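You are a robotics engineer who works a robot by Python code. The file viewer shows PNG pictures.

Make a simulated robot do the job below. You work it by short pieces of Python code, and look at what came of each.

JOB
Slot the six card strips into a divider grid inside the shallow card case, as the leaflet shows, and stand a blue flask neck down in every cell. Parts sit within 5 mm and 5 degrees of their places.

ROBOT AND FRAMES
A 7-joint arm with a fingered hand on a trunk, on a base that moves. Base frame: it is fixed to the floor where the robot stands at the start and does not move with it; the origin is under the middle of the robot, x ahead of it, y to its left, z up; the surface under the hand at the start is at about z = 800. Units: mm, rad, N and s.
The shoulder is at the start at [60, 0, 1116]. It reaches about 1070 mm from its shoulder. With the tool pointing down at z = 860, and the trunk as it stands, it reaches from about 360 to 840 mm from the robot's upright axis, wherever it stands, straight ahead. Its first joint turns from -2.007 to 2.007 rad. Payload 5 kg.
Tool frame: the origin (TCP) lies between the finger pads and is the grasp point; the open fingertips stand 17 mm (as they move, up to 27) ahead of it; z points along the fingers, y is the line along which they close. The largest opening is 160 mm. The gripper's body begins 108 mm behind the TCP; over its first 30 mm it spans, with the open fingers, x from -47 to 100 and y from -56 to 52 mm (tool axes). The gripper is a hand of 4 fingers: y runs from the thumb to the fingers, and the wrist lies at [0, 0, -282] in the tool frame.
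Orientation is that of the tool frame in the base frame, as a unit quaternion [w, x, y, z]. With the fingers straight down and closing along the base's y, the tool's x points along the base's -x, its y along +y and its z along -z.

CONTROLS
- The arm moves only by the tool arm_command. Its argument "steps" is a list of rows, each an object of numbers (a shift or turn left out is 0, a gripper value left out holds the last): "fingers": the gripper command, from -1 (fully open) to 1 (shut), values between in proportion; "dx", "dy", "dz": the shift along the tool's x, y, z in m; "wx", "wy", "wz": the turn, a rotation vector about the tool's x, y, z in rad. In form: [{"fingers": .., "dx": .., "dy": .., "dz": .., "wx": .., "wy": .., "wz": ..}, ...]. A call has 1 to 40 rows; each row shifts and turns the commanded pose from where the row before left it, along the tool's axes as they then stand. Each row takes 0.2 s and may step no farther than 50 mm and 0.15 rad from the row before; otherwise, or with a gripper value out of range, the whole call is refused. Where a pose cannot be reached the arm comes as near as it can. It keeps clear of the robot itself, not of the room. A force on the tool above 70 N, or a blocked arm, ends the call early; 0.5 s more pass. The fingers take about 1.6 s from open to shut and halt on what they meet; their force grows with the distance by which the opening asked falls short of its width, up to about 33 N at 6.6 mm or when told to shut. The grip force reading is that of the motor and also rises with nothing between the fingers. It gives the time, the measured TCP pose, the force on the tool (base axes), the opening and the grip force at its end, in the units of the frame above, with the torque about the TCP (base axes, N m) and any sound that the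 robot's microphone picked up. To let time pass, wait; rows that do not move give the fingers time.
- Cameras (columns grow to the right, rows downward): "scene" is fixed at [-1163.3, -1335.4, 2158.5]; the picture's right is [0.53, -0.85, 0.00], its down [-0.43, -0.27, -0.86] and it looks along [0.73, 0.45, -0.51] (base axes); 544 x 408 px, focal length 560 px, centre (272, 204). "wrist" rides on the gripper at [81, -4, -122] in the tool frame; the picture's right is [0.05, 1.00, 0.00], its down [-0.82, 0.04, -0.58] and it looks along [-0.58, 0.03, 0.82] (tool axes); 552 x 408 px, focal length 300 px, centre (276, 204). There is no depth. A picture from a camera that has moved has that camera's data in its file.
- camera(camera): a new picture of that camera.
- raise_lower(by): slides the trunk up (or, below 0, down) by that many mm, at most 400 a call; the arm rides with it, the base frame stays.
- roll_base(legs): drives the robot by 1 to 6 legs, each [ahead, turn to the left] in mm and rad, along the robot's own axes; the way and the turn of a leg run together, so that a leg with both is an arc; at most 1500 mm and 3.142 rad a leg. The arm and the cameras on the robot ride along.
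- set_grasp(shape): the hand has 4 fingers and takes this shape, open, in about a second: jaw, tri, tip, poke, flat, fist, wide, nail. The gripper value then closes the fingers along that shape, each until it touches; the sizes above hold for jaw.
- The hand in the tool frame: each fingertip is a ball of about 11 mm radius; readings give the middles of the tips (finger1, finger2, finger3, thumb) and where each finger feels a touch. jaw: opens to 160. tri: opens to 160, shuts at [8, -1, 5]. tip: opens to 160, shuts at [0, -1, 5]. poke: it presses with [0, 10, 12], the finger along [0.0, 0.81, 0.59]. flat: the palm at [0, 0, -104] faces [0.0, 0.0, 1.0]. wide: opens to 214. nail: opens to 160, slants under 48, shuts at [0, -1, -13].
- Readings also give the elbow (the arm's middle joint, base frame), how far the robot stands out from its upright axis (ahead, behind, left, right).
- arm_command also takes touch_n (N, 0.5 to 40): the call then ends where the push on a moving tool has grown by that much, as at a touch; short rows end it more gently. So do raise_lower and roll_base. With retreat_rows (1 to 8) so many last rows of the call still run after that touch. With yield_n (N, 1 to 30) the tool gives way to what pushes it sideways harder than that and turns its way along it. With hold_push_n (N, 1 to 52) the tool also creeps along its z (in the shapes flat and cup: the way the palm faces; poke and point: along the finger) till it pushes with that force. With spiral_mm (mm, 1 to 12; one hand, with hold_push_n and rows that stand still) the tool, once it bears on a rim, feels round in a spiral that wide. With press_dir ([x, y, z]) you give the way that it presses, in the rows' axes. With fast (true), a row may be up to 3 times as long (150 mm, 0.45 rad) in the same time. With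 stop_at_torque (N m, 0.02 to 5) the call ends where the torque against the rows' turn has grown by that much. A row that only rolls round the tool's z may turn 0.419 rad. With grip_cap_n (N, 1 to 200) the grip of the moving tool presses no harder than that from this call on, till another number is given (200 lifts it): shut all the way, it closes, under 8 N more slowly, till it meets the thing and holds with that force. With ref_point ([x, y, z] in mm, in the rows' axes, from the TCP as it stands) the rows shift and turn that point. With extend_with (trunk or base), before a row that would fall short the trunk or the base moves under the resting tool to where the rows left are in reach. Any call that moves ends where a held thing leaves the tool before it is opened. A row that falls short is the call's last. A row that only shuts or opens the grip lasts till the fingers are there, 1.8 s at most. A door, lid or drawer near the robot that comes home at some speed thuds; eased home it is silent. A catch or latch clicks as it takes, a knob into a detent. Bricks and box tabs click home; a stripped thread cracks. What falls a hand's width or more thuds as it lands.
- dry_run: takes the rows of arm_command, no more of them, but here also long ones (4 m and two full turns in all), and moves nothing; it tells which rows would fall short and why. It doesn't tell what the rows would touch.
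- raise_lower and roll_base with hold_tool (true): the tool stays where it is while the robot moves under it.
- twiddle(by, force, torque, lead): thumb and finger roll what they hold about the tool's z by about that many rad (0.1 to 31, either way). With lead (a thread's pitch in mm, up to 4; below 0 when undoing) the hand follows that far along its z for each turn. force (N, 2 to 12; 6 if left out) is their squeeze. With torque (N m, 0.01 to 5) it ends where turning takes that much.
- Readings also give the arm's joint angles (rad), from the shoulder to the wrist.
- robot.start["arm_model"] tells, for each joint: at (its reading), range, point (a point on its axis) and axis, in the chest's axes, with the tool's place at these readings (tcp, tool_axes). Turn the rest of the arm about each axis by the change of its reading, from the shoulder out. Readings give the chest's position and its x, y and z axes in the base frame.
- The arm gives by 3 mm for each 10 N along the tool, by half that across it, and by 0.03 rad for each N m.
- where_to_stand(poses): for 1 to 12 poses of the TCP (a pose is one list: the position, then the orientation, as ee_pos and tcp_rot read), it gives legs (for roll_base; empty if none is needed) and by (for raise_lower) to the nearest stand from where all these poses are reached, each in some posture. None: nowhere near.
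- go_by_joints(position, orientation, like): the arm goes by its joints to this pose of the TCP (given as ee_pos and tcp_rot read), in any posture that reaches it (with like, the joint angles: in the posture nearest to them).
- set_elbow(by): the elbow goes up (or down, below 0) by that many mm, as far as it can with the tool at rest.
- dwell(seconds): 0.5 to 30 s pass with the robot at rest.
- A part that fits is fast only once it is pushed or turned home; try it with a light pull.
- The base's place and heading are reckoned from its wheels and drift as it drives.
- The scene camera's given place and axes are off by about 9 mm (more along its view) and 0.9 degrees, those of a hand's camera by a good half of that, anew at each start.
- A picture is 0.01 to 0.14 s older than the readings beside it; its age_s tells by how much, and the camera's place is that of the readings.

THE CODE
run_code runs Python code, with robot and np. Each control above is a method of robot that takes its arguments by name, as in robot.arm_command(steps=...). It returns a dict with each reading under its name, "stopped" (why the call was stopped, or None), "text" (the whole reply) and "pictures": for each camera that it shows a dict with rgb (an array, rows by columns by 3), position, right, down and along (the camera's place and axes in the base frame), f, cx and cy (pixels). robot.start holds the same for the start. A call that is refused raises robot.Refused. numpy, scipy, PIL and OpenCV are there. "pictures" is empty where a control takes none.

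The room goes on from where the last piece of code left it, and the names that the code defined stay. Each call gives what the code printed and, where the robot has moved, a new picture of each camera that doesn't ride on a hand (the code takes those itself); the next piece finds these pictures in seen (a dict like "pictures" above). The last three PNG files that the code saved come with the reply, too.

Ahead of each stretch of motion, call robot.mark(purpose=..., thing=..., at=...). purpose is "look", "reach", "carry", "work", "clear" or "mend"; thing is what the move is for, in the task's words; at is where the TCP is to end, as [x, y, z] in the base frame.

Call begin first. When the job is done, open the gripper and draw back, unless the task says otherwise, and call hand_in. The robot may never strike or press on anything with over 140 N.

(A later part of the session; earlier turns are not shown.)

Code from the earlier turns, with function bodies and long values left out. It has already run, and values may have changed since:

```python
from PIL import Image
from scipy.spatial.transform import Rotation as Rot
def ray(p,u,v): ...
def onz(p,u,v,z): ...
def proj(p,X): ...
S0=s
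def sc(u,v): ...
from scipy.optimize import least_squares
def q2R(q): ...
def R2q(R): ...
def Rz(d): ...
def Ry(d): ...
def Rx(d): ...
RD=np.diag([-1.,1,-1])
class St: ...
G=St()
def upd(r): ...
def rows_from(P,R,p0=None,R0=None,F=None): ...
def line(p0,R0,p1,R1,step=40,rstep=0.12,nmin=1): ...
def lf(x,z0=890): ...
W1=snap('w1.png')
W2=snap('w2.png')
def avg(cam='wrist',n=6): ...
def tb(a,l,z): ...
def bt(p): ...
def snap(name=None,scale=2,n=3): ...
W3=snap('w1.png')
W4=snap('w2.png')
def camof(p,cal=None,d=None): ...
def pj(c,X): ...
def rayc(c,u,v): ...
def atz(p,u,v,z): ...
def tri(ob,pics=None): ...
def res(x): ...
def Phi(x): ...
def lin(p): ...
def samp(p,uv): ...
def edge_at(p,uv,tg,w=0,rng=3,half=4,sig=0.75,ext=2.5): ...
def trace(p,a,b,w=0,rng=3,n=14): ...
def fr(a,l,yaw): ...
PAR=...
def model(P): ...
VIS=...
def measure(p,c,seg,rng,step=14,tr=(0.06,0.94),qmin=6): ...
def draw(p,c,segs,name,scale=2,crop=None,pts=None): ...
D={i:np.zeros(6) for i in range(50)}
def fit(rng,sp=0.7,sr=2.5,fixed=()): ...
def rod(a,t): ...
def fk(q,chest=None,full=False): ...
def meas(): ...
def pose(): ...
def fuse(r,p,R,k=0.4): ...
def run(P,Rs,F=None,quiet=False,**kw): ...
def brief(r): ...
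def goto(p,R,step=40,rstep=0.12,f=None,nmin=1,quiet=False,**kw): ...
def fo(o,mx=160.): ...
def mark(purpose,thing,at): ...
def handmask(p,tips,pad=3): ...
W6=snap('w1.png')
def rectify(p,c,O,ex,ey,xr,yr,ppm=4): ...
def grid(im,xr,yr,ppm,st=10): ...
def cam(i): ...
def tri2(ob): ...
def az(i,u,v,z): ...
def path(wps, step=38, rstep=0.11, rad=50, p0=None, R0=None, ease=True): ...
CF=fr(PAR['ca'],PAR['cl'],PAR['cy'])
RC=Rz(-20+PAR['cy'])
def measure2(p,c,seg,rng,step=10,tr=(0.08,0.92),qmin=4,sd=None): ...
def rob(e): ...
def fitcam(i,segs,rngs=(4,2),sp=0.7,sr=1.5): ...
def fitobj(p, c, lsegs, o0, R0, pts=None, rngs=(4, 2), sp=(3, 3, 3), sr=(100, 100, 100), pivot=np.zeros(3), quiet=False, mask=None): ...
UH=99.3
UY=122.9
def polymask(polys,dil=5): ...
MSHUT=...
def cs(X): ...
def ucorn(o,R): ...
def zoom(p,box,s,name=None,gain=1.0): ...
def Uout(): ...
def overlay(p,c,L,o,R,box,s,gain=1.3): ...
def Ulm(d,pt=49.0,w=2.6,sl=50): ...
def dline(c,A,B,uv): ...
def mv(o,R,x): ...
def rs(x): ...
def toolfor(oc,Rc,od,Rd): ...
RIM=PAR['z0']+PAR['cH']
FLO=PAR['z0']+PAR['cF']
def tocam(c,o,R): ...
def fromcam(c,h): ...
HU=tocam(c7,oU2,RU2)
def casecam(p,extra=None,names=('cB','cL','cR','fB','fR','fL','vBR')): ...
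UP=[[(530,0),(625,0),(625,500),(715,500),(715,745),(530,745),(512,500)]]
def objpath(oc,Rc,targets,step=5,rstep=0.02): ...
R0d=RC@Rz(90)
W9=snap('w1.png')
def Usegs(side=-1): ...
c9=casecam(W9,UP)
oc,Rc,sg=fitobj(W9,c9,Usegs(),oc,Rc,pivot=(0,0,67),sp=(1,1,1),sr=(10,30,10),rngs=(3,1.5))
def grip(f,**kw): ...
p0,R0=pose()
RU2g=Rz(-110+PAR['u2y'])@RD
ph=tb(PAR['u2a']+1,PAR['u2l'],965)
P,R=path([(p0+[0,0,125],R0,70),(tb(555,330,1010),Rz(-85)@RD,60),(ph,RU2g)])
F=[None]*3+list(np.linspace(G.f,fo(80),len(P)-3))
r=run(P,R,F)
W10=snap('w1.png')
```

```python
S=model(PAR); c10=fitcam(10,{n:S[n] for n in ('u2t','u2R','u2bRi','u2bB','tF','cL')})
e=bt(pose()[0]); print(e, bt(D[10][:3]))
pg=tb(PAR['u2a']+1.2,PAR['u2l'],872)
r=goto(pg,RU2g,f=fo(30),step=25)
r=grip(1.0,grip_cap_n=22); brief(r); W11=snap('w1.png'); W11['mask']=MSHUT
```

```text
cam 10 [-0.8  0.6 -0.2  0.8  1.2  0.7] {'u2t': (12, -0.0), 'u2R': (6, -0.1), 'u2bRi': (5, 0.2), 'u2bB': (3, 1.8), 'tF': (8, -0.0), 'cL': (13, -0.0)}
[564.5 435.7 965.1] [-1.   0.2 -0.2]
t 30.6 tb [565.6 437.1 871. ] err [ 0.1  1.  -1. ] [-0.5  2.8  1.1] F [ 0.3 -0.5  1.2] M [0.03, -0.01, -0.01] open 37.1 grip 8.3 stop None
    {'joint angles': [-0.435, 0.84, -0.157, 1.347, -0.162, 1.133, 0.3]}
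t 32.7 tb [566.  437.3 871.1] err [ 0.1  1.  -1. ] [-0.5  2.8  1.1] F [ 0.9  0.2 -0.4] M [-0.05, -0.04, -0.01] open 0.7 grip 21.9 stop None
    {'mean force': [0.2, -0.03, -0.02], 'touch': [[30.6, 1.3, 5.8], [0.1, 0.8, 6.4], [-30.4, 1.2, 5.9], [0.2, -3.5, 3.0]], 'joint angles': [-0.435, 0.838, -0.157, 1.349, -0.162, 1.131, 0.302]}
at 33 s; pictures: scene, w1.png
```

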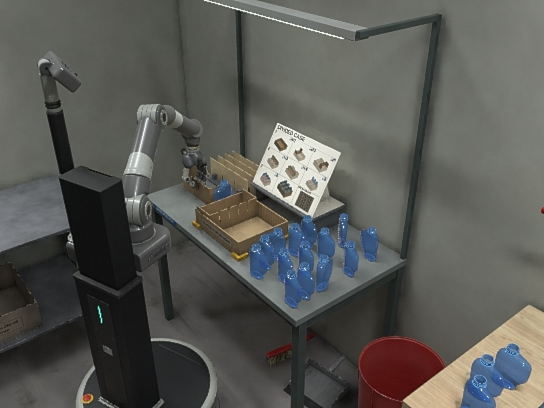

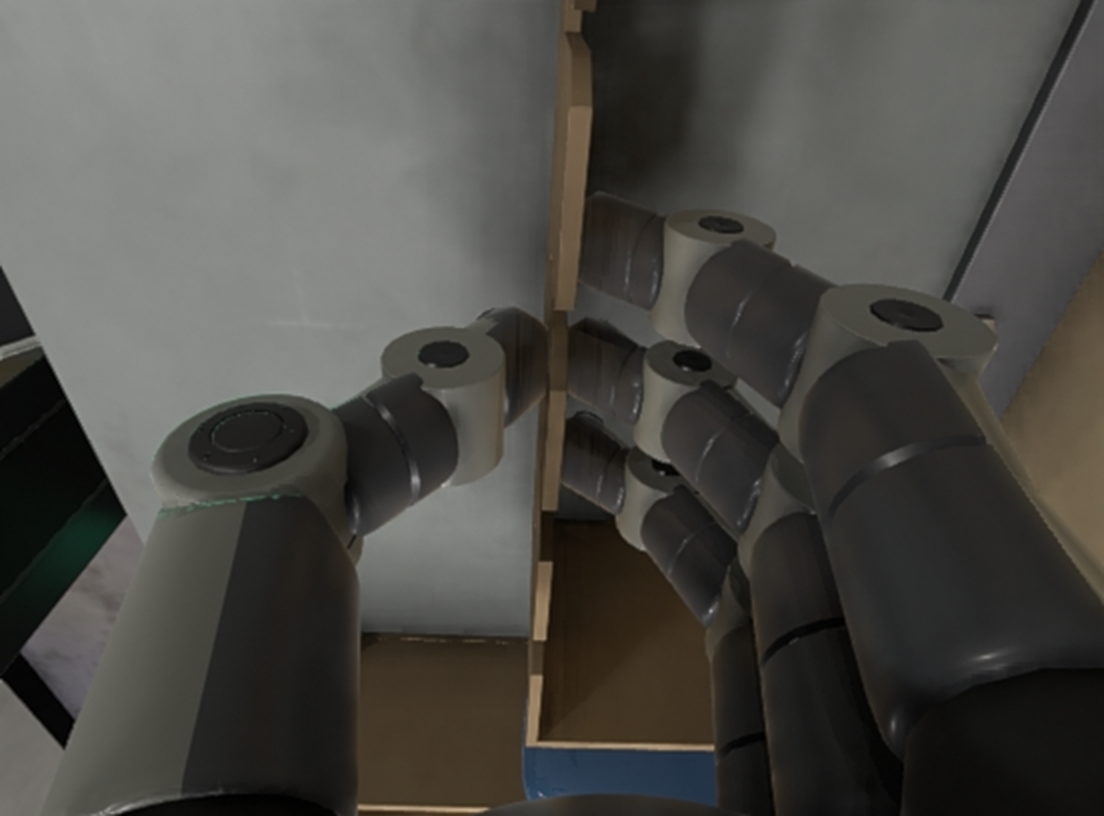

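```python
print('lone flask neck',tri2({10:(661,665),1:(590,262)}))
def camnow():
    e,Re=pose(); return e+Re@CT[0],Re@CT[1],300.2,0.
CT=(np.mean([p['ee'][1].T@(cam(i)[0]-p['ee'][0]) for i,p in enumerate(G.pics[:11])],0),Rot.from_matrix([p['ee'][1].T@cam(i)[1] for i,p in enumerate(G.pics[:11])]).mean().as_matrix())
print(CT[0],CT[1].round(4).tolist())
oc,Rc=fromcam(camnow(),HU)
RdR=RC@Ry(-2)@Rz(-90)
ph,Rh=toolfor(oc,Rc,CF(2,-51,RIM+16),RdR)
p0,R0=pose()
P,R=path([(p0+tb(0,4,185),R0,45),(CF(-5,20,1055),Rz(-185)@RD,60),(ph+[0,0,40],Rh,30),(ph,Rh)])
print(np.array([bt(p) for p in P]).T); print(robot.dry_run(steps=rows_from(P,R))['text'])
mark('carry','second U-shaped card strip',CF(0,-54,876))
r=run(P,R); W12=snap('w1.png'); W12['mask']=MSHUT
```

```text
lone flask neck [619.3 269.7 939.6]
[  78.9   -3.7 -124.2] [[0.0575, -0.8099, -0.5838], [0.9983, 0.0474, 0.0326], [0.0012, -0.5847, 0.8112]]
[[ 565.5  565.5  565.5  565.5  565.4  564.3  563.1  561.9  560.7  559.5  558.3  557.1  555.9  554.7  553.5  552.4  552.1  552.8  554.4  555.3  555.3]
 [ 436.9  437.7  438.5  439.3  435.3  408.5  378.1  347.7  317.3  286.9  256.5  226.1  195.7  165.4  135.   104.7   75.2   47.1   20.8    4.6    4.6]
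 [ 890.1  927.2  964.3 1001.4 1037.9 1056.2 1056.3 1056.2 1056.1 1055.9 1055.8 1055.7 1055.5 1055.4 1055.3 1054.3 1048.8 1037.7 1021.5  990.4  971.8]]
every row is in reach
fingertips at the last pose, as now bent (base frame): [[549.0, -205.0, 969.0], [521.0, -195.0, 968.0], [493.0, -185.0, 967.0], [528.0, -175.0, 969.0]]
t 37.3 tb [557.2   5.4 972.9] err [1.8 0.8 1.1] [-0.4 -0.2  0.8] F [-0.3 -0.   0.3] M [0.0, 0.05, 0.01] open 0.6 grip 22.0 stop None
    {'touch': [[30.0, 0.8, 5.2], [0.0, 1.2, 4.9], [-29.4, 0.8, 4.7], [-0.3, -2.5, 4.5]], 'joint angles': [-0.243, 0.393, -0.67, 1.929, -0.093, 1.012, 1.155]}
at 37 s; pictures: scene, w1.png
```

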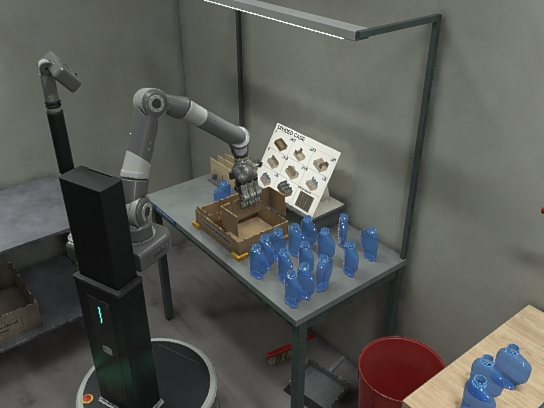

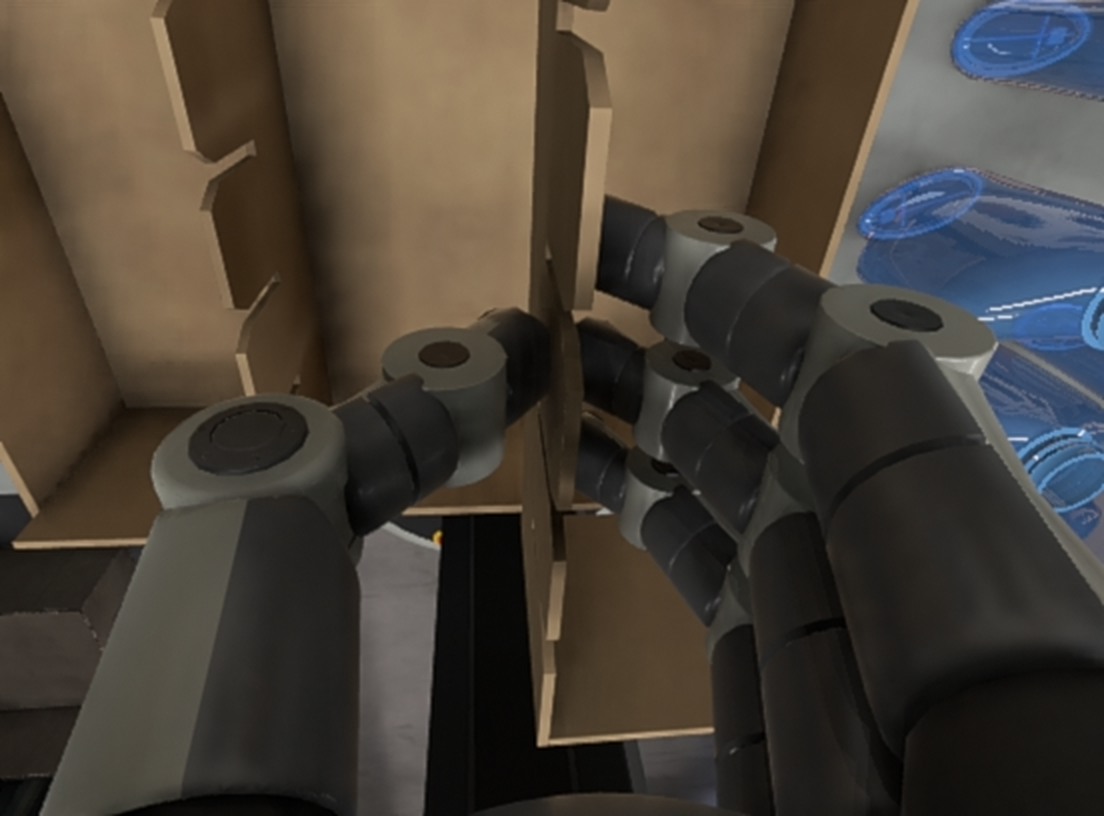

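```python
c12=casecam(W12,UP+[[(140,0),(280,0),(335,400),(235,400)],[(0,520),(130,400),(170,400),(150,560),(0,560)]],names=('cF','cL','cR','fR','fL'))
oc,Rc=fromcam(c12,HU); oc=oc+Rc@[0,-1.7,0]
oc,Rc,sg=fitobj(W12,c12,Usegs(),oc,Rc,pivot=(0,0,67),sp=(2,2,2),sr=(10,30,10),rngs=(4,1.5))
HU2=tocam(c12,oc,Rc)
print(ucorn(oc,Rc),RIM); print(RC.T@Rot.from_matrix(Rc@(RC@Rz(-90)).T).as_rotvec(degrees=True))
s1=Usegs(1); s1={k:v for k,v in s1.items() if k[0] in 'tb' or k=='wt'}
oL,RL,sg2=fitobj(W12,c12,s1,CF(0.5,54.7,FLO-1),RC@Rz(89.5),sp=(2,1,0.5),sr=(1,1,10),rngs=(3,1.5)); print(ucorn(oL,RL))
S=model(PAR); draw(W12,c12,sg+sg2+[S[n] for n in ('cF','cL','cR','fR','fL')],'d0.png')
```

```text
cam 12 [ 0.3  1.2  1.1  2.3 -0.4  0.5] {'cF': (2, -0.0), 'cL': (1, 0.5), 'cR': (8, -0.0), 'fR': (7, 0.1), 'fL': (10, -0.1)}
obj [ 0.4  0.4  0.7 -0.1 -5.9  9.7] sd [0.1 0.2 0.2 1.7 0.8 0.6] {'t0': (3, -0.2), 'e0b': (1, 0.2), 't1': (4, -0.2), 'e1a': (1, -0.2), 'e1b': (1, -0.3), 't2': (4, 0.2), 'e2a': (1, -0.1), 't3': (8, 0.2), 'e3a': (1, 0.1), 'e3b': (1, 0.0), 'bF': (15, -0.1), 'wt': (7, 0.1), 'wb': (1, 0.1), 'v': (9, -0.3)} []
[[-123.1  -46.4  898.9]
 [-122.3 -153.9  899.7]
 [ 125.5  -44.3  907.2]
 [ 126.4 -151.8  908. ]
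 [  -2.1  -46.2 1002.3]] 885.2473199600767
[-0.4 -1.9  0.5]
obj [-0.3  0.4  0.1  0.   0.1 -0.8] sd [0.2 0.5 0.4 1.  0.8 1.2] {'t1': (6, -0.0), 't2': (5, 0.1), 't3': (2, -0.1), 'bF': (9, 0.0), 'wt': (4, 0.0)} []
[[ 124.5   51.7  804.8]
 [ 125.5  159.2  804.8]
 [-124.3   54.1  804.8]
 [-123.3  161.6  804.8]
 [   0.1   54.4  904.1]]
at 37 s; pictures: d0.png
```

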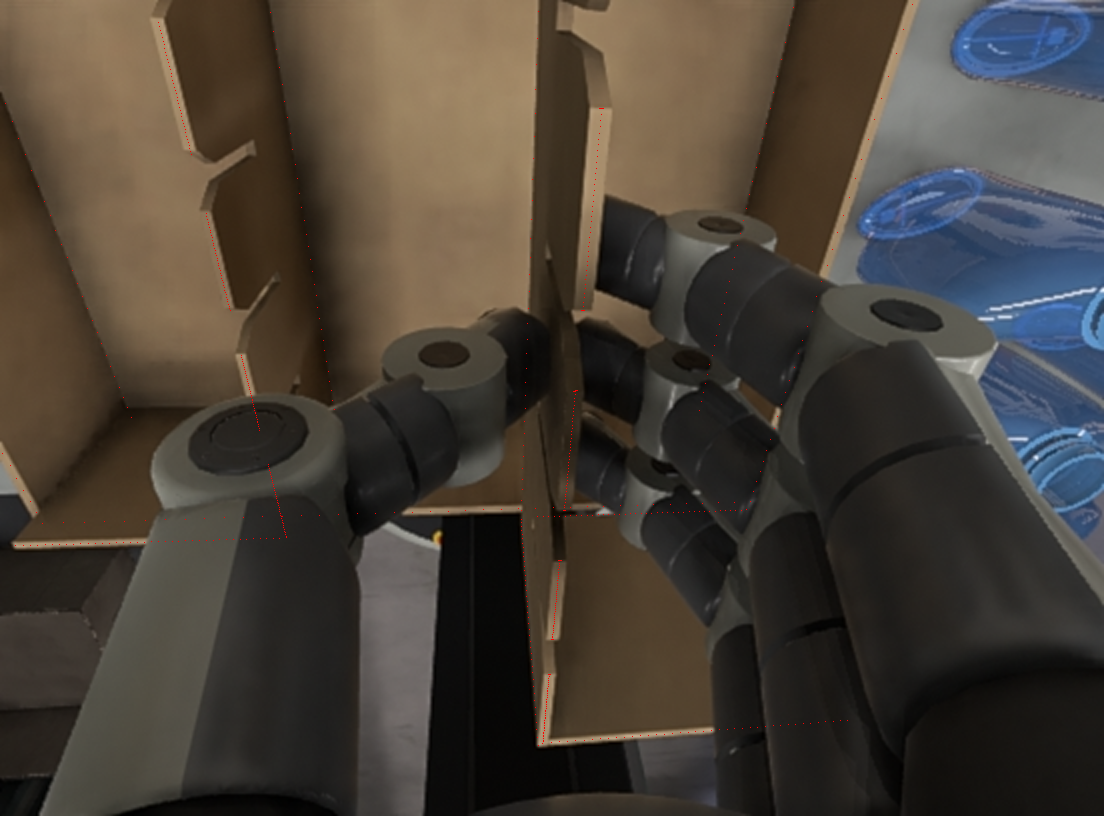

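```python
R0d=RC@Rz(-90); RdR=RC@Ry(-2)@Rz(-90)
P,R=objpath(oc,Rc,[(CF(2.2,-50,RIM+6),RdR,6),(CF(2.2,-50.5,RIM+0.5),RdR,5),(CF(-0.4,-51,RIM-0.5),RdR,2),(CF(-0.4,-51.5,RIM-6),R0d,3),(CF(0,-53,RIM-30),R0d,8),(CF(0,-54.3,FLO+5),R0d,8),(CF(0,-54.3,FLO-3),R0d,2)])
mark('work','second U-shaped card strip',P[-1])
r=run(P,R,touch_n=4); print(len(P)); W13=snap('w1.png'); W13['mask']=MSHUT
```

```text
t 43.7 tb [557.9  -3.  873.4] err [0.8 0.  1.6] [-1.6  1.8 -0.8] F [ 0.2 -0.2  1.7] M [-0.02, 0.06, 0.01] open 0.6 grip 21.7 stop stopped in row 24: the force on the tool changed by as much as was asked; the commanded pose now lies on the row's line, as far along as the tool got
    {'touch': [[29.7, 0.4, 4.3], [0.1, 1.3, 4.7], [-29.8, 0.7, 4.3], [-0.2, -1.4, 4.0]], 'joint angles': [-0.129, 0.579, -0.574, 1.953, 0.101, 0.824, 1.105], 'stopped in row 24': "the force on the tool changed by as much as was asked; the commanded pose now lies on the row's line, as far along as the tool got"}
24
at 44 s; pictures: scene, w1.png
```

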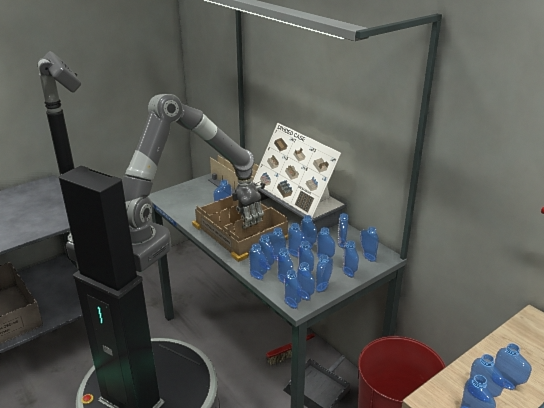

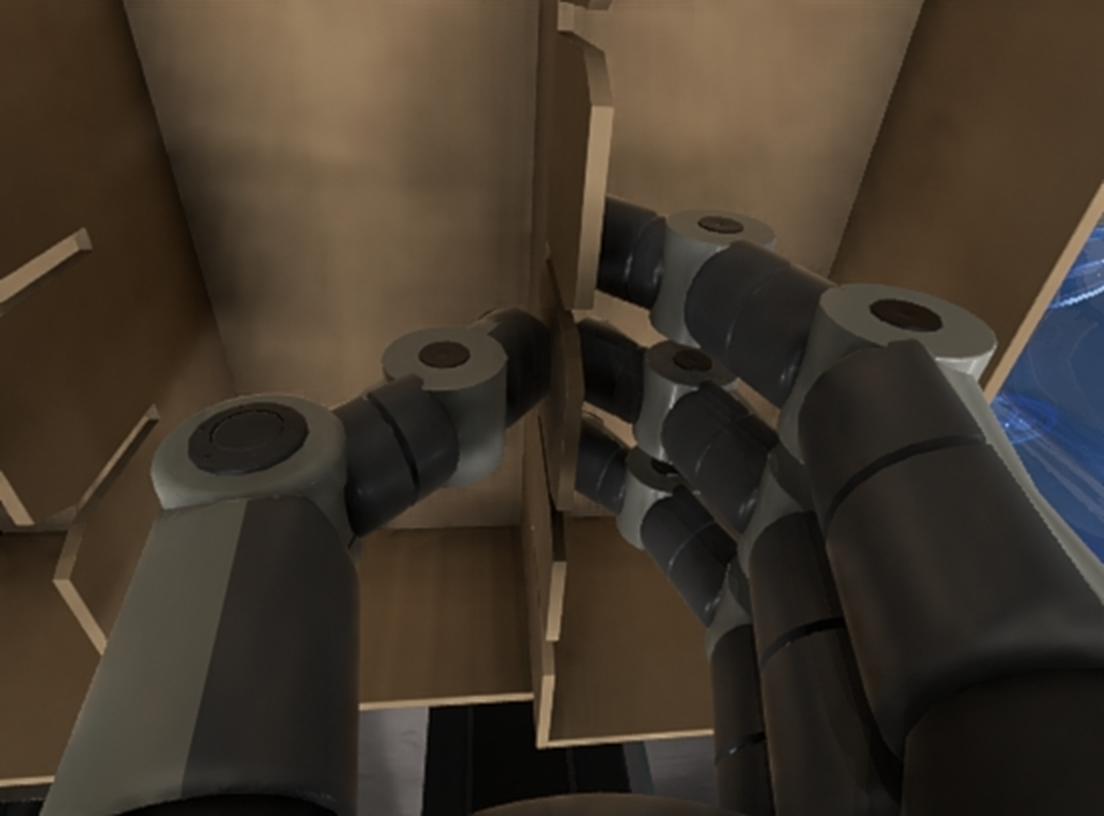

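```python
c13=casecam(W13,UP+[[(0,0),(130,0),(260,420),(150,816),(0,816)]],names=('cF','cR','fR','fF'))
oc,Rc=fromcam(c13,HU2)
oc,Rc,sg=fitobj(W13,c13,Usegs(),oc,Rc,pivot=(0,0,67),sp=(1,1,1),sr=(10,30,10),rngs=(3,1.5))
print(ucorn(oc,Rc),FLO); print(RC.T@Rot.from_matrix(Rc@(RC@Rz(-90)).T).as_rotvec(degrees=True)); oR_,RR_=oc,Rc
# add flat strips to the model
model0=model
PAR.update({f's{k}{n}':v for k,a in enumerate((745.5,790,835,880)) for n,v in (('a',a),('l',421.5),('y',-0.4),('t',0))}); PAR.update(sL=321,sZ=806.5,sH=99.5)
def model(P):
    S=model0(P)
    for k in range(4):
        f=fr(P[f's{k}a'],P[f's{k}l'],P[f's{k}y']); y=P['sL']/2; z=P['sZ']; h=z+P['sH']; t=P[f's{k}t']
        S[f's{k}t']=(f(0,-y,h),f(0,y,h),3); S[f's{k}b']=(f(-1.5-t,-y,z),f(-1.5-t,y,z),0)
        S[f's{k}R']=(f(-t*0.4-1,-y,z+60 if k else z),f(-1,-y,h),0); S[f's{k}L']=(f(-t*0.4-1,y,z+60 if k else z),f(-1,y,h),0)
    return S
for i,ex in ((7,UP),(8,UP),(9,UP),(12,UP+[[(140,0),(280,0),(335,400),(235,400)],[(0,520),(130,400),(170,400),(150,560),(0,560)]]),(13,UP+[[(0,0),(130,0),(260,420),(150,816),(0,816)]])): G.pics[i]['mask']=MSHUT|polymask(ex)
VIS.update({7:['cB','cL','cR','fB','fR','fL'],8:['cB','cL','fB','fR','fL'],9:['cB','cL','fB','fL'],10:['u2t','u2R','u2bRi','tF','cL','s0b'],12:['cF','cL','cR','fR','fL'],13:['cF','cR','fR','fF']})
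VIS[0]+=[f's{k}t' for k in range(4)]+[f's{k}L' for k in range(4)]+['s0b']; VIS[1]+=[f's{k}t' for k in range(4)]+[f's{k}R' for k in range(4)]+['s0b']; VIS[3]+=[f's{k}t' for k in range(4)]; VIS[2]+=['s0t','s0b','s0R','s1t']
for rng in (5,2): de,sd=fit(rng,sp=0.7,sr=1.3,fixed=('s1t','s2t','s3t'))
print({k:round(float(v),1) for k,v in PAR.items()},G.cal,sd); [print(i,D[i]) for i in VIS]
print({k:(len(e),round(float(np.median(e)),1)) for k,e in de.items() if k[1][0]=='s'})
S=model(PAR); draw(W1,cam(1),[S[n] for n in VIS[1]],'d0.png')
```

```text
cam 13 [-1.2  0.6  0.4  1.7  1.7  0.7] {'cF': (6, 0.1), 'cR': (5, -0.0), 'fR': (8, 0.0), 'fF': (4, -0.4)}
obj [-0.   0.2  0.3 -2.7  1.  -1.1] sd [0.  0.2 0.2 1.6 0.8 0.5] {'t0': (3, -0.0), 'e0b': (1, 0.1), 't1': (4, -0.0), 'e1a': (1, -0.0), 'e1b': (1, -0.0), 't2': (3, 0.1), 'e2a': (1, 0.1), 't3': (8, -0.2), 'e3a': (1, 0.0), 'e3b': (1, -0.0), 'bF': (16, -0.0), 'wt': (7, 0.0), 'wb': (1, 0.1), 'v': (9, 0.2)} []
[[-125.2  -54.2  804.8]
 [-125.3 -161.7  804.4]
 [ 123.6  -54.5  804.1]
 [ 123.5 -162.   803.7]
 [  -0.5  -56.2  903.8]] 805.687200033768
[ 0.2  0.2 -0.1]
{'z0': 803.6, 'ca': 555.8, 'cl': 54.0, 'cy': -0.4, 'cL': 327.9, 'cW': 255.7, 'cH': 84.1, 'cF': 4.1, 'u1a': 399.7, 'u1l': 418.1, 'u1y': 0.9, 'u2a': 564.5, 'u2l': 435.8, 'u2y': -1.0, 'uL': 246.1, 'uW': 105.9, 'uH': 99.2, 'ta': 372.6, 'ty': -0.3, 'tl': 611.8, 's0a': 746.0, 's0l': 421.8, 's0y': -0.4, 's0t': 1.0, 's1a': 790.9, 's1l': 421.5, 's1y': -0.4, 's1t': 0.0, 's2a': 835.8, 's2l': 421.3, 's2y': -0.4, 's2t': 0.0, 's3a': 880.9, 's3l': 420.7, 's3y': -0.5, 's3t': 0.0, 'sL': 322.1, 'sZ': 812.1, 'sH': 96.5} [-1.   5.2 -1.7 -7.9  1.2 -4.1  0.   0. ] [2.5 0.3 0.3 0.1 0.5 0.4 0.3 0.3 0.5 0.4 0.1 0.4 0.4 0.1 0.4 0.3 0.2 0.5 0.1 0.7 0.6 0.6 0.1 0.7 0.7 0.7 0.1 0.8 0.7 0.1 0.9 0.8 0.1 0.7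 2.7 1.  0.3 1.5 1.9
 0.6 1.  1.2]
0 [-0.4 -0.1 -0.   0.8  0.2  0. ]
1 [ 0.  -0.4  0.3 -0.6 -0.1 -2.1]
2 [-0.3  0.7  0.3  0.9  0.7  0.8]
3 [ 0.2 -0.6 -0.  -0.3 -0.5 -0.6]
4 [ 0.4  0.2 -0.5  0.2 -1.1 -0.7]
5 [ 0.5  0.2 -0.5 -0.9  0.3  0.4]
7 [-0.   0.3 -0.4  0.5  0.7  1. ]
8 [ 0.1 -1.3  0.9 -1.3 -0.5 -0.8]
9 [ 0.4  0.3 -1.1  1.2 -0.1 -0.1]
10 [-0.3  0.4 -0.3  1.   0.7  0.7]
12 [ 0.   0.3  0.8  1.  -0.1  0.7]
13 [-0.6 -0.   0.8  0.6  0.8  0.7]
{(0, 's0t'): (13, 0.0), (0, 's1t'): (11, 0.0), (0, 's2t'): (10, -0.0), (0, 's3t'): (9, -0.0), (0, 's0L'): (3, 0.1), (0, 's1L'): (1, -0.0), (0, 's2L'): (1, -0.0), (0, 's3L'): (1, 0.0), (0, 's0b'): (10, -0.1), (1, 's0t'): (9, -0.0), (1, 's1t'): (10, -0.0), (1, 's2t'): (10, -0.0), (1, 's3t'): (11, 0.0), (1, 's0R'): (3, -0.1), (1, 's1R'): (2, 0.0), (1, 's2R'): (2, 0.0), (1, 's3R'): (2, -0.0), (1, 's0b'): (7, -0.1), (2, 's0t'): (3, -0.0), (2, 's0b'): (5, 0.1), (2, 's0R'): (2, 0.2), (3, 's0t'): (5, -0.0), (3, 's1t'): (4, -0.0), (3, 's2t'): (4, 0.0), (3, 's3t'): (1, 0.0), (10, 's0b'): (2, 0.1)}
at 44 s; pictures: d0.png
```

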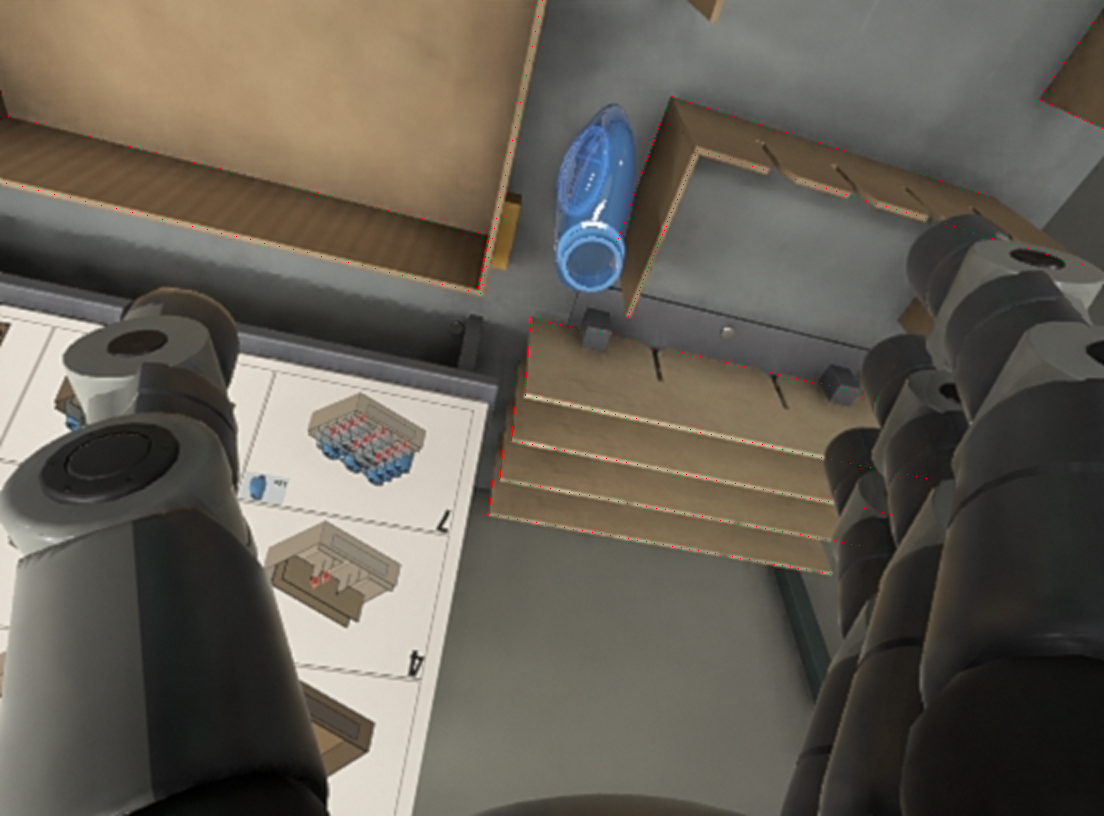

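```python
def updct():
    global CT,CF,RC,RIM,FLO
    ii=[i for i in VIS]
    CT=(np.mean([G.pics[i]['ee'][1].T@(cam(i)[0]-G.pics[i]['ee'][0]) for i in ii],0),Rot.from_matrix([G.pics[i]['ee'][1].T@cam(i)[1] for i in ii]).mean().as_matrix())
    CF=fr(PAR['ca'],PAR['cl'],PAR['cy']); RC=Rz(-20+PAR['cy']); RIM=PAR['z0']+PAR['cH']; FLO=PAR['z0']+PAR['cF']
updct(); print(CT[0])
ctool=(CT[0],CT[1],300.2,0.)
def trif(obs_):
    A=np.zeros((3,3));b=np.zeros(3)
    for dx,(u,v) in obs_:
        o,d=rayc(ctool,u/2,v/2); o=o+[dx,0,0]; M=np.eye(3)-np.outer(d,d); A+=M; b+=M@o
    return np.linalg.solve(A,b)
k1=trif([(0,(720,225)),(30,(689,360))]); k2=trif([(0,(913,244)),(30,(857,380)),(60,(808,487))]); print(k1,k2)
def atx(u,v,x):
    o,d=rayc(ctool,u/2,v/2); return o+d*(x-o[0])/d[0]
for x in (40,42): print(x,atx(720,225,x),atx(907,315,x),atx(913,244,x),atx(1088,348,x),atx(1037,259,x),'thumb',atx(442,354,x-30),atx(246,432,x-28),atx(279,352,x-30),atx(78,472,x-28),atx(138,343,x-30),atx(108,457,x-28))
ims=[]
for p in (W6,W10):
    im=rectify(p,ctool,np.array([30.,0,0]),np.array([0,1.,0]),np.array([0,0,-1.]),(-10,100),(-30,90),6); ims.append(grid(np.clip(im*1.6,0,255).astype(np.uint8),(-10,100),(-30,90),6))
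im2=[]
for p in (W6,W10):
    im=rectify(p,ctool,np.array([0.,0,0]),np.array([0,1.,0]),np.array([0,0,-1.]),(-100,10),(-30,90),6); im2.append(grid(np.clip(im*1.6,0,255).astype(np.uint8),(-100,10),(-30,90),6))
Image.fromarray(np.vstack([np.hstack([im2[0],ims[0]]),np.hstack([im2[1],ims[1]])])).save('a.png')
print([l['fingertips'] for l in G.log if abs(l['opening']-79)<2])
```

```text
[  78.3   -4.2 -127.1]
[ 41.7  29.5 -14.1] [ 43.   62.7 -21.8]
40 [40.  31.2 -8.8] [ 40.   51.2 -45.6] [ 40.   68.  -13.7] [ 40.   73.6 -53.3] [ 40.   89.8 -18.2] thumb [ 10.  -24.7 -13.8] [ 12.  -53.2 -46.1] [ 10.  -58.9 -16.2] [ 12.  -74.1 -57.6] [ 10.  -88.9 -15.4] [ 12.  -71.7 -53.9]
42 [ 42.   29.4 -15. ] [ 42.   48.3 -49.9] [ 42.   64.3 -19.6] [ 42.   69.5 -57.2] [ 42.   84.9 -23.9] thumb [ 12.  -24.1 -17.1] [ 14.  -51.7 -48.5] [ 12.  -57.3 -19.5] [ 14.  -72.  -59.7] [ 12.  -86.4 -18.7] [ 14.  -69.7 -56.1]
[[[29.8, 50.1, 6.2], [0.6, 50.3, 6.0], [-30.3, 49.3, 5.8], [-1.0, -51.7, 4.3]]]
at 44 s; pictures: a.png
```

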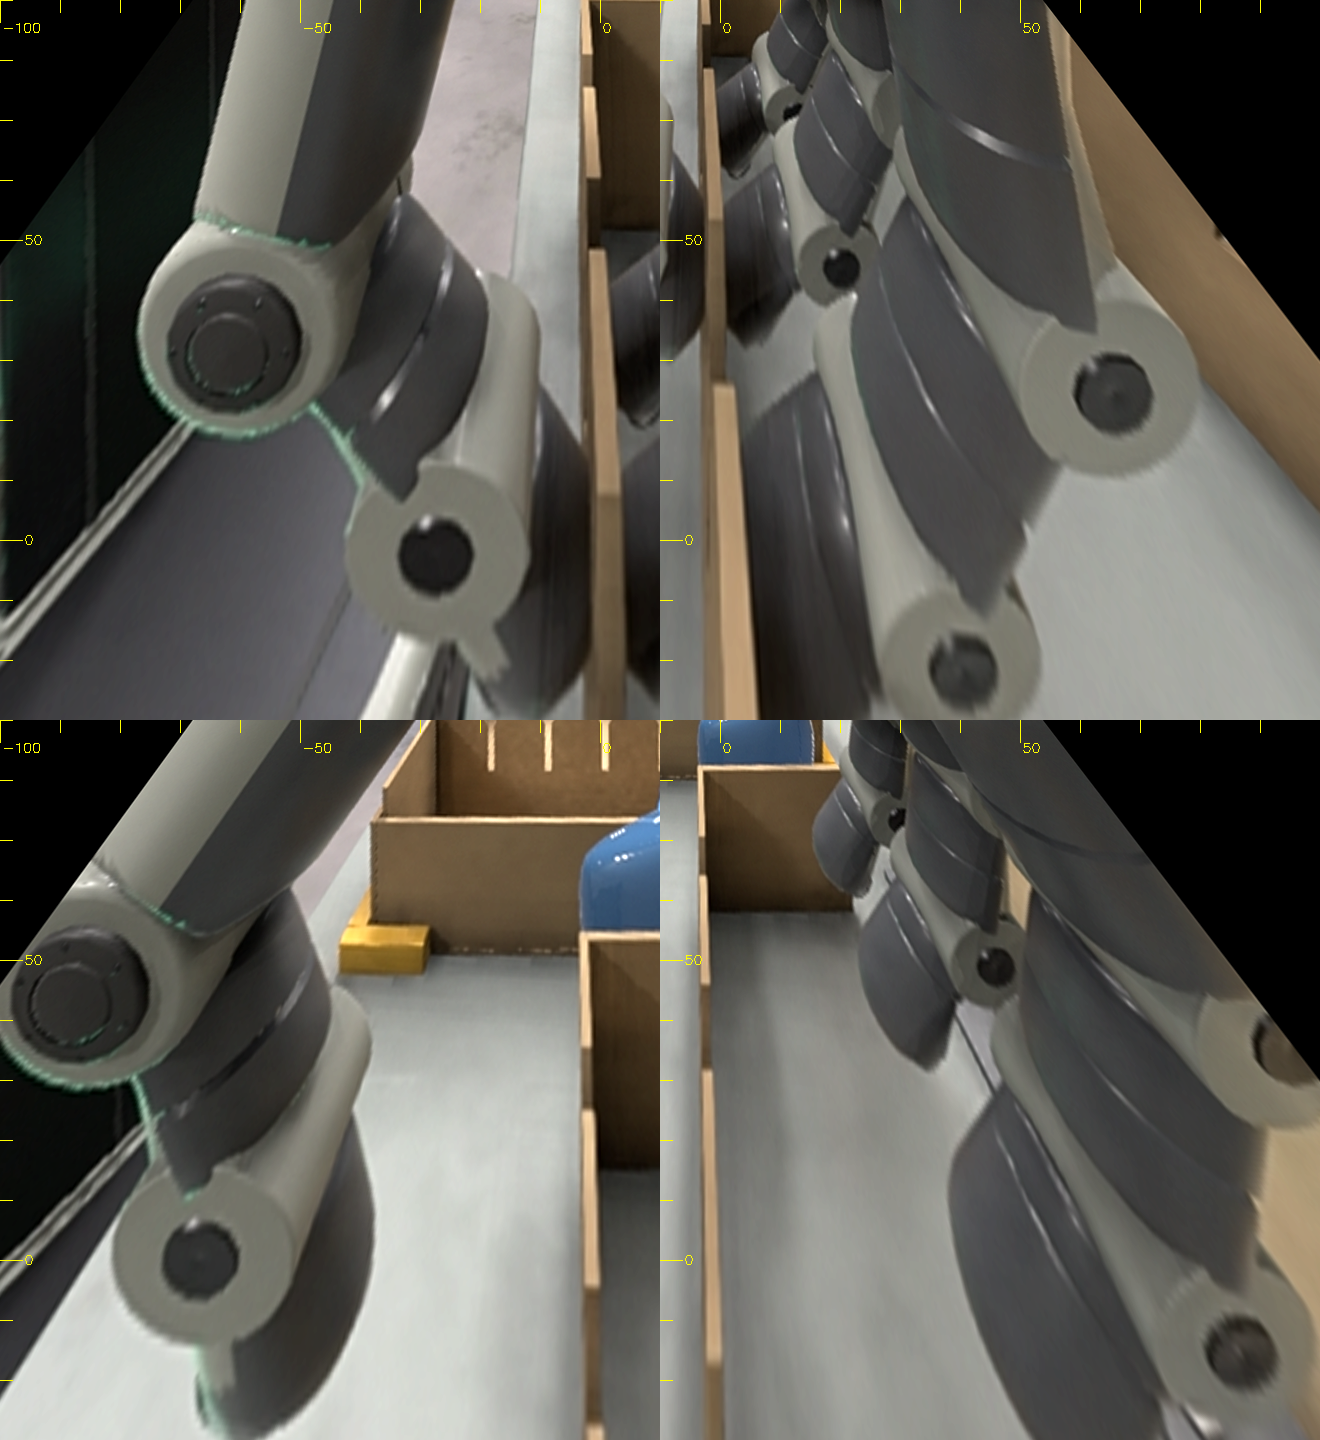

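```python
Image.fromarray(np.vstack([zoom(W4,(175,255,425,408),5,gain=1.3),zoom(W2,(0,0,250,170),5,gain=1.3)[:850]])).save('a.png')
Image.fromarray(zoom(W3,(0,70,240,350),4,gain=1.3)).save('b.png')
SA=dict(S0); SA['rgb']=avg('scene',8); Image.fromarray(zoom(SA,(240,205,390,315),9,gain=1.2)).save('c.png')
```

```text
at 44 s; pictures: a.png, b.png, c.png
```

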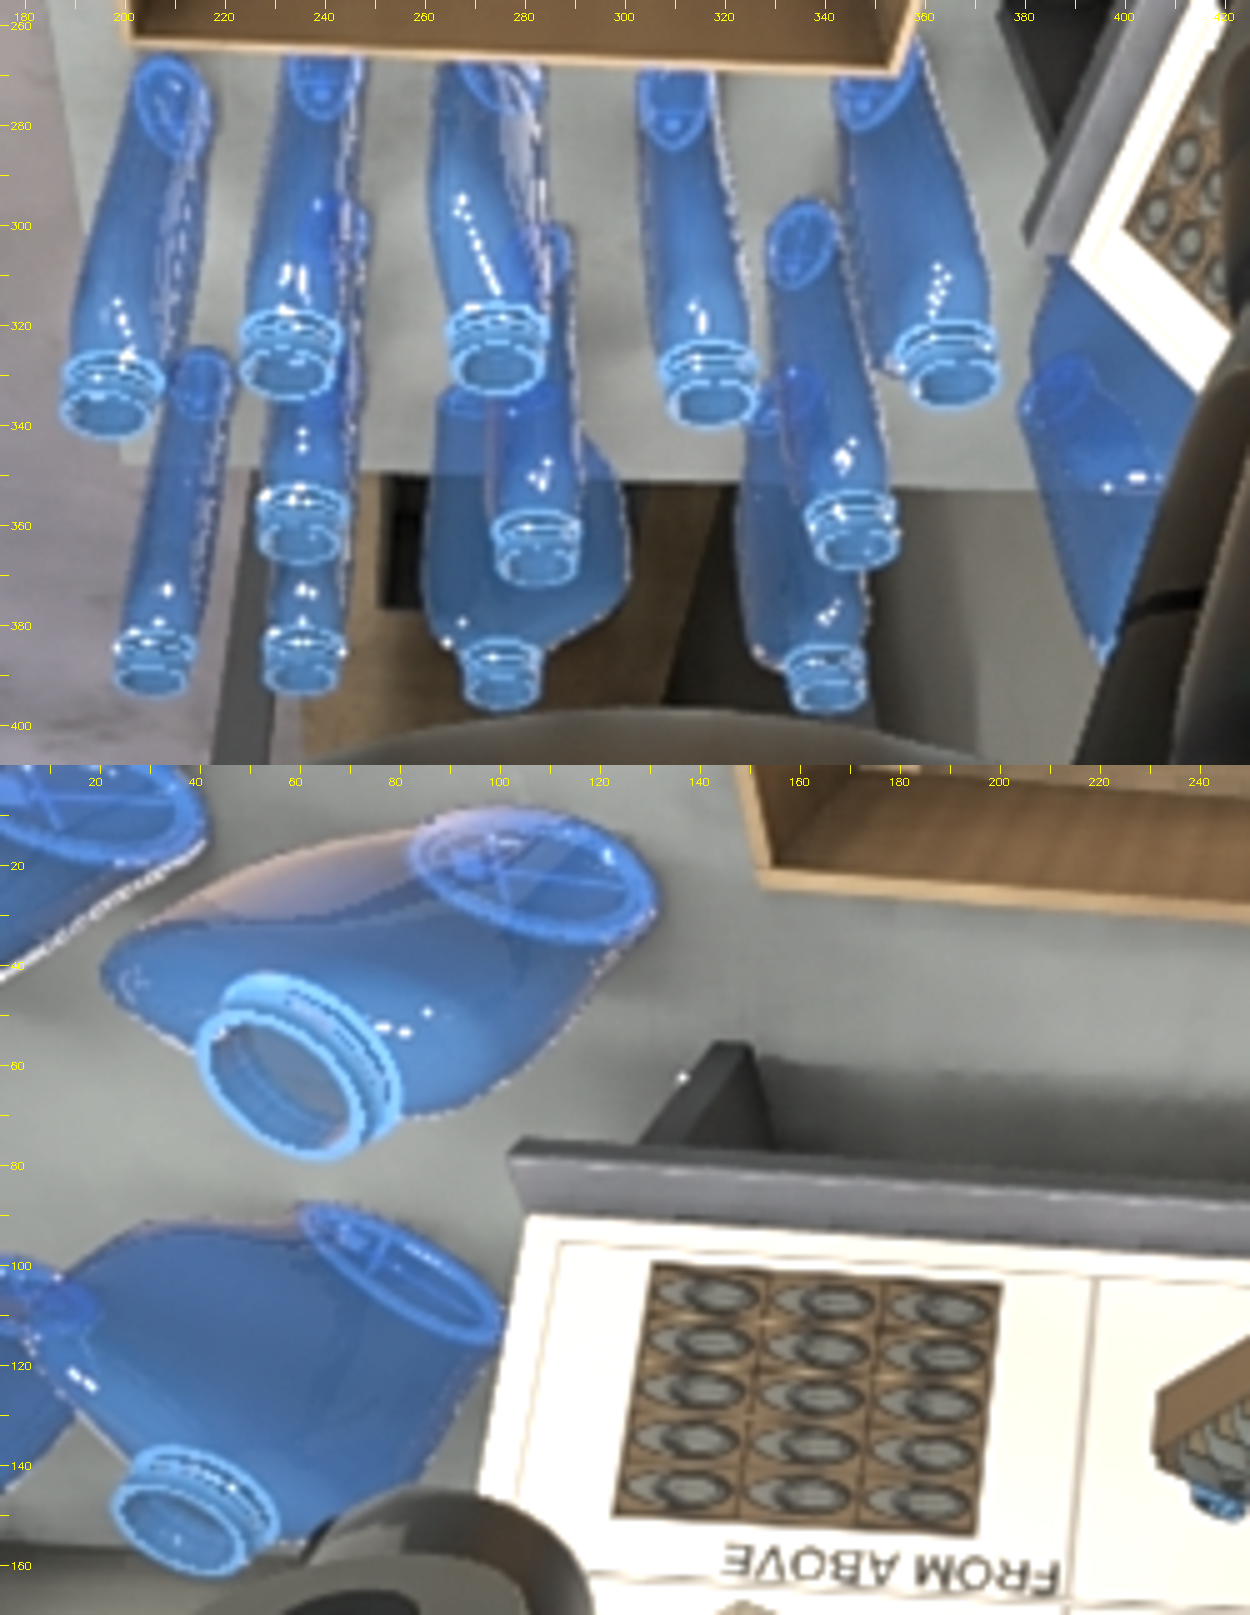

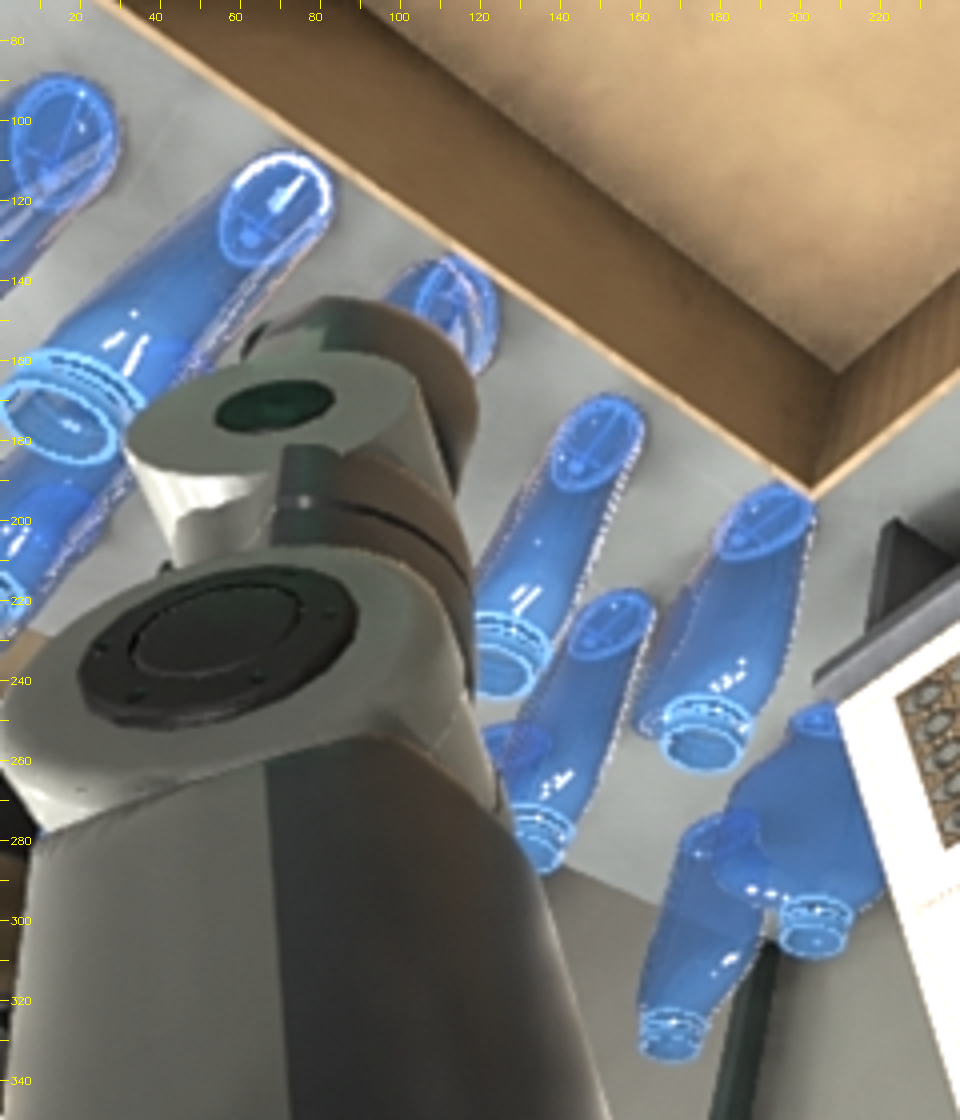

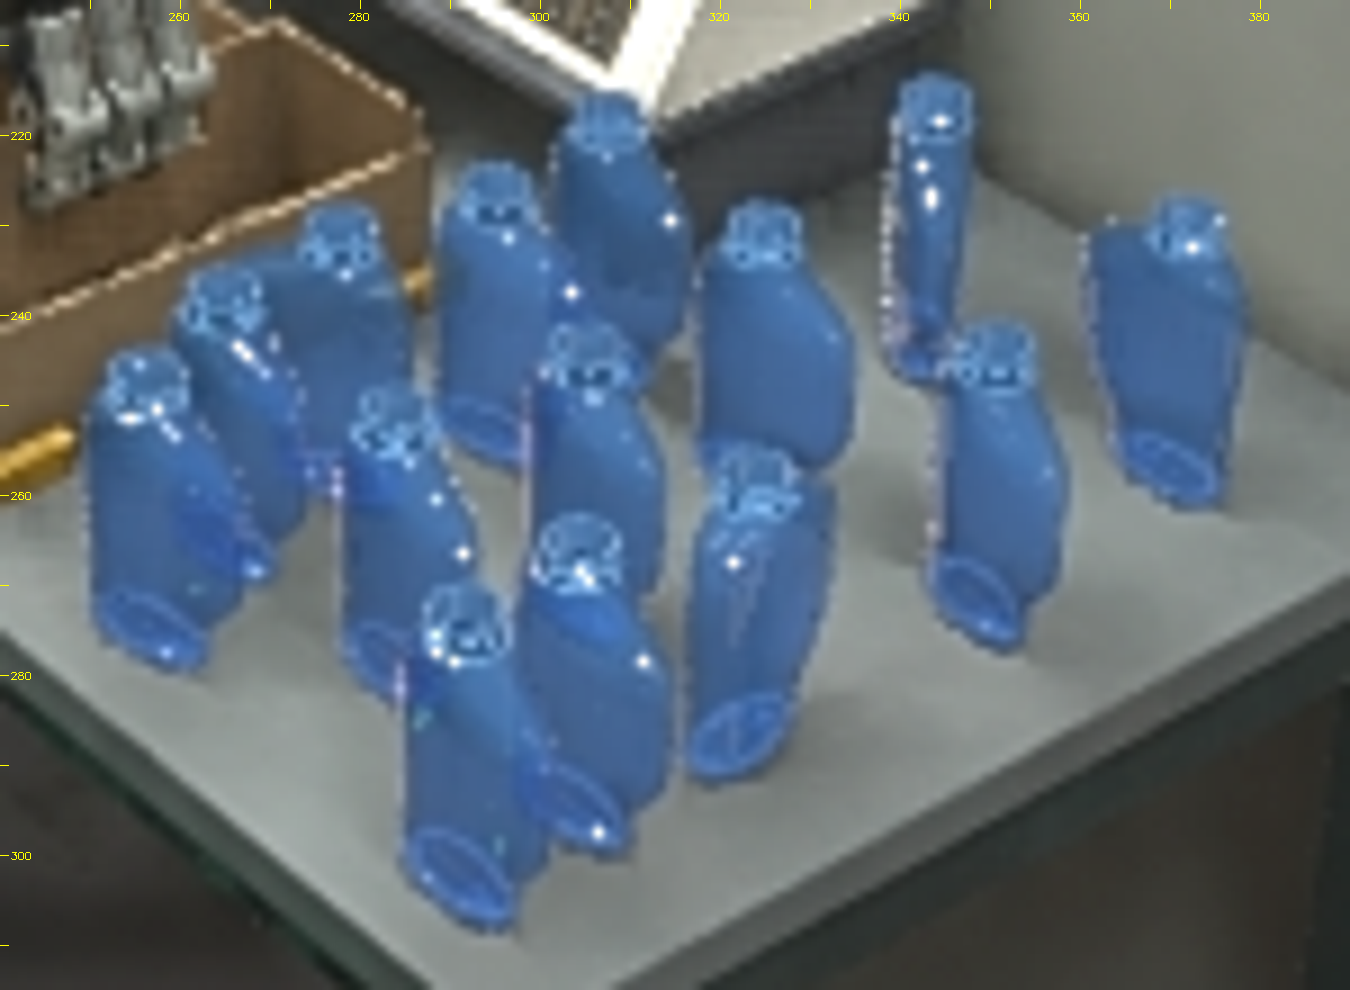

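```python
from scipy.interpolate import PchipInterpolator
Z0=PAR['z0']
def az1(i,u,v,z):
    o,d=rayc(cam(i),u,v); return o+d*(z-o[2])/d[2]
n4=[(196.5,337),(232.7,329),(274.5,328),(317.5,334.5),(366.5,331),(235,363),(282.5,367.5),(346.5,364),(205.5,390),(235.5,390),(275.7,392.5),(340.7,393.5)]
NOB={k+1:{4:uv} for k,uv in enumerate(n4)}; NOB[13]={3:(203.5,305),2:(36,152)}; NOB[14]={3:(168,331)}; NOB[5].update({3:(175.5,257),2:(56.5,64)}); NOB[2][3]=(14.5,175); NOB[4][3]=(123,237.5); NOB[0]={10:(330.5,332.5),1:(295,131)}
for k in (0,2,4,5,13): print(k,tri2({i:(2*u,2*v) for i,(u,v) in NOB[k].items()}))
nS={1:(256.3,246),2:(265,237.5),3:(278,230),4:(295,225.7),5:(307.3,217.5),6:(283.5,250.7),7:(305.3,243.5),8:(325,230),9:(291.7,273),10:(304.3,265),11:(324,257.5),12:(350.5,243),13:(344,215.5),14:(372,229.5),0:sc(421,360)}
HT=Z0+139
NP={k:np.mean([az1(i,*uv,HT) for i,uv in ob.items()],0) for k,ob in NOB.items()}
def cS(d):
    R=np.stack([S0['right'],S0['down'],S0['along']],1); u,_,vt=np.linalg.svd(R); R=u@vt
    return np.array(S0['position'])+d[:3],Rot.from_rotvec(d[3:6]/1000).as_matrix()@R,S0['f'],0.
def pjS(d,X): return pj(cS(d),X)+[272-276,0]
x,y=PAR['cW']/2,PAR['cL']/2
SP=[(NP[k],nS[k]) for k in nS]+[(CF(-x,-y,RIM),sc(492,663)),(CF(-x,y,RIM),sc(279,497)),(CF(x,y,RIM),sc(513,408)),(CF(x,-y,RIM),sc(738,555))]
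for k,uv in enumerate([(351,236),(389,226),(425,216),(461,205)]): SP.append((tb(PAR[f's{k}a']+1,PAR[f's{k}l']+161,PAR['sZ']+PAR['sH']),sc(*uv)))
o=least_squares(lambda d:np.r_[np.concatenate([(pjS(d,X)-uv)/0.5 for X,uv in SP]),d[:3]/9,d[3:]/12],np.zeros(6),loss='soft_l1'); dS=o.x; print(dS,(o.fun[:-6]*0.5))
for k in sorted(NP): print(k,bt(NP[k]))
def azS(u,v,z):
    o,d=rayc(cS(dS),u+4,v); return bt(o+d*(z-o[2])/d[2])
print('table corners',azS(*sc(782,1050),Z0),azS(*sc(1330,750),Z0),'post',azS(*sc(1318,740),Z0))
```

```text
0 [619.5 269.2 942.2]
2 [ 482.3 -209.9  941.4]
4 [ 631.6 -227.5  936.8]
5 [ 712.5 -206.   940.7]
13 [ 836.  -291.3  941.4]
[ 9.   8.2  0.4  2.1 -3.4 -8.1] [-0.1  0.2 -0.1 -0.3 -0.1  0.2  0.3 -0.1  0.7 -0.1  0.6 -0.3 -0.4 -0.2 -0.2  0.1 -0.3 -0.6  0.1  0.2 -0.4 -0.2 -0.   0.4  0.2  0.6 -0.6 -0.4  0.  -0.4  0.3
  0.1 -0.2  0.2  0.2  0.4  0.3  0.6  0.2  0.4 -0.1  0.  -0.1 -0.3 -0.1 -0.3]
0 [619.3 269.5 942.6]
1 [ 419.2 -235.7  942.6]
2 [ 482.5 -208.2  942.6]
3 [ 553.7 -201.4  942.6]
4 [ 629.7 -218.8  942.6]
5 [ 711.4 -203.7  942.6]
6 [ 484.  -323.5  942.6]
7 [ 576.5 -336.7  942.6]
8 [ 699.4 -317.1  942.6]
9 [ 418.  -442.9  942.6]
10 [ 482.3 -439.9  942.6]
11 [ 569.3 -448.1  942.6]
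12 [ 711.8 -446.5  942.6]
13 [ 834.9 -289.8  942.6]
14 [ 849.3 -427.6  942.6]
table corners [ 373.4 -526.4  803.6] [ 956.2 -535.5  803.6] post [ 959.4 -520.4  803.6]
at 44 s; pictures: none, as the robot has not moved
```

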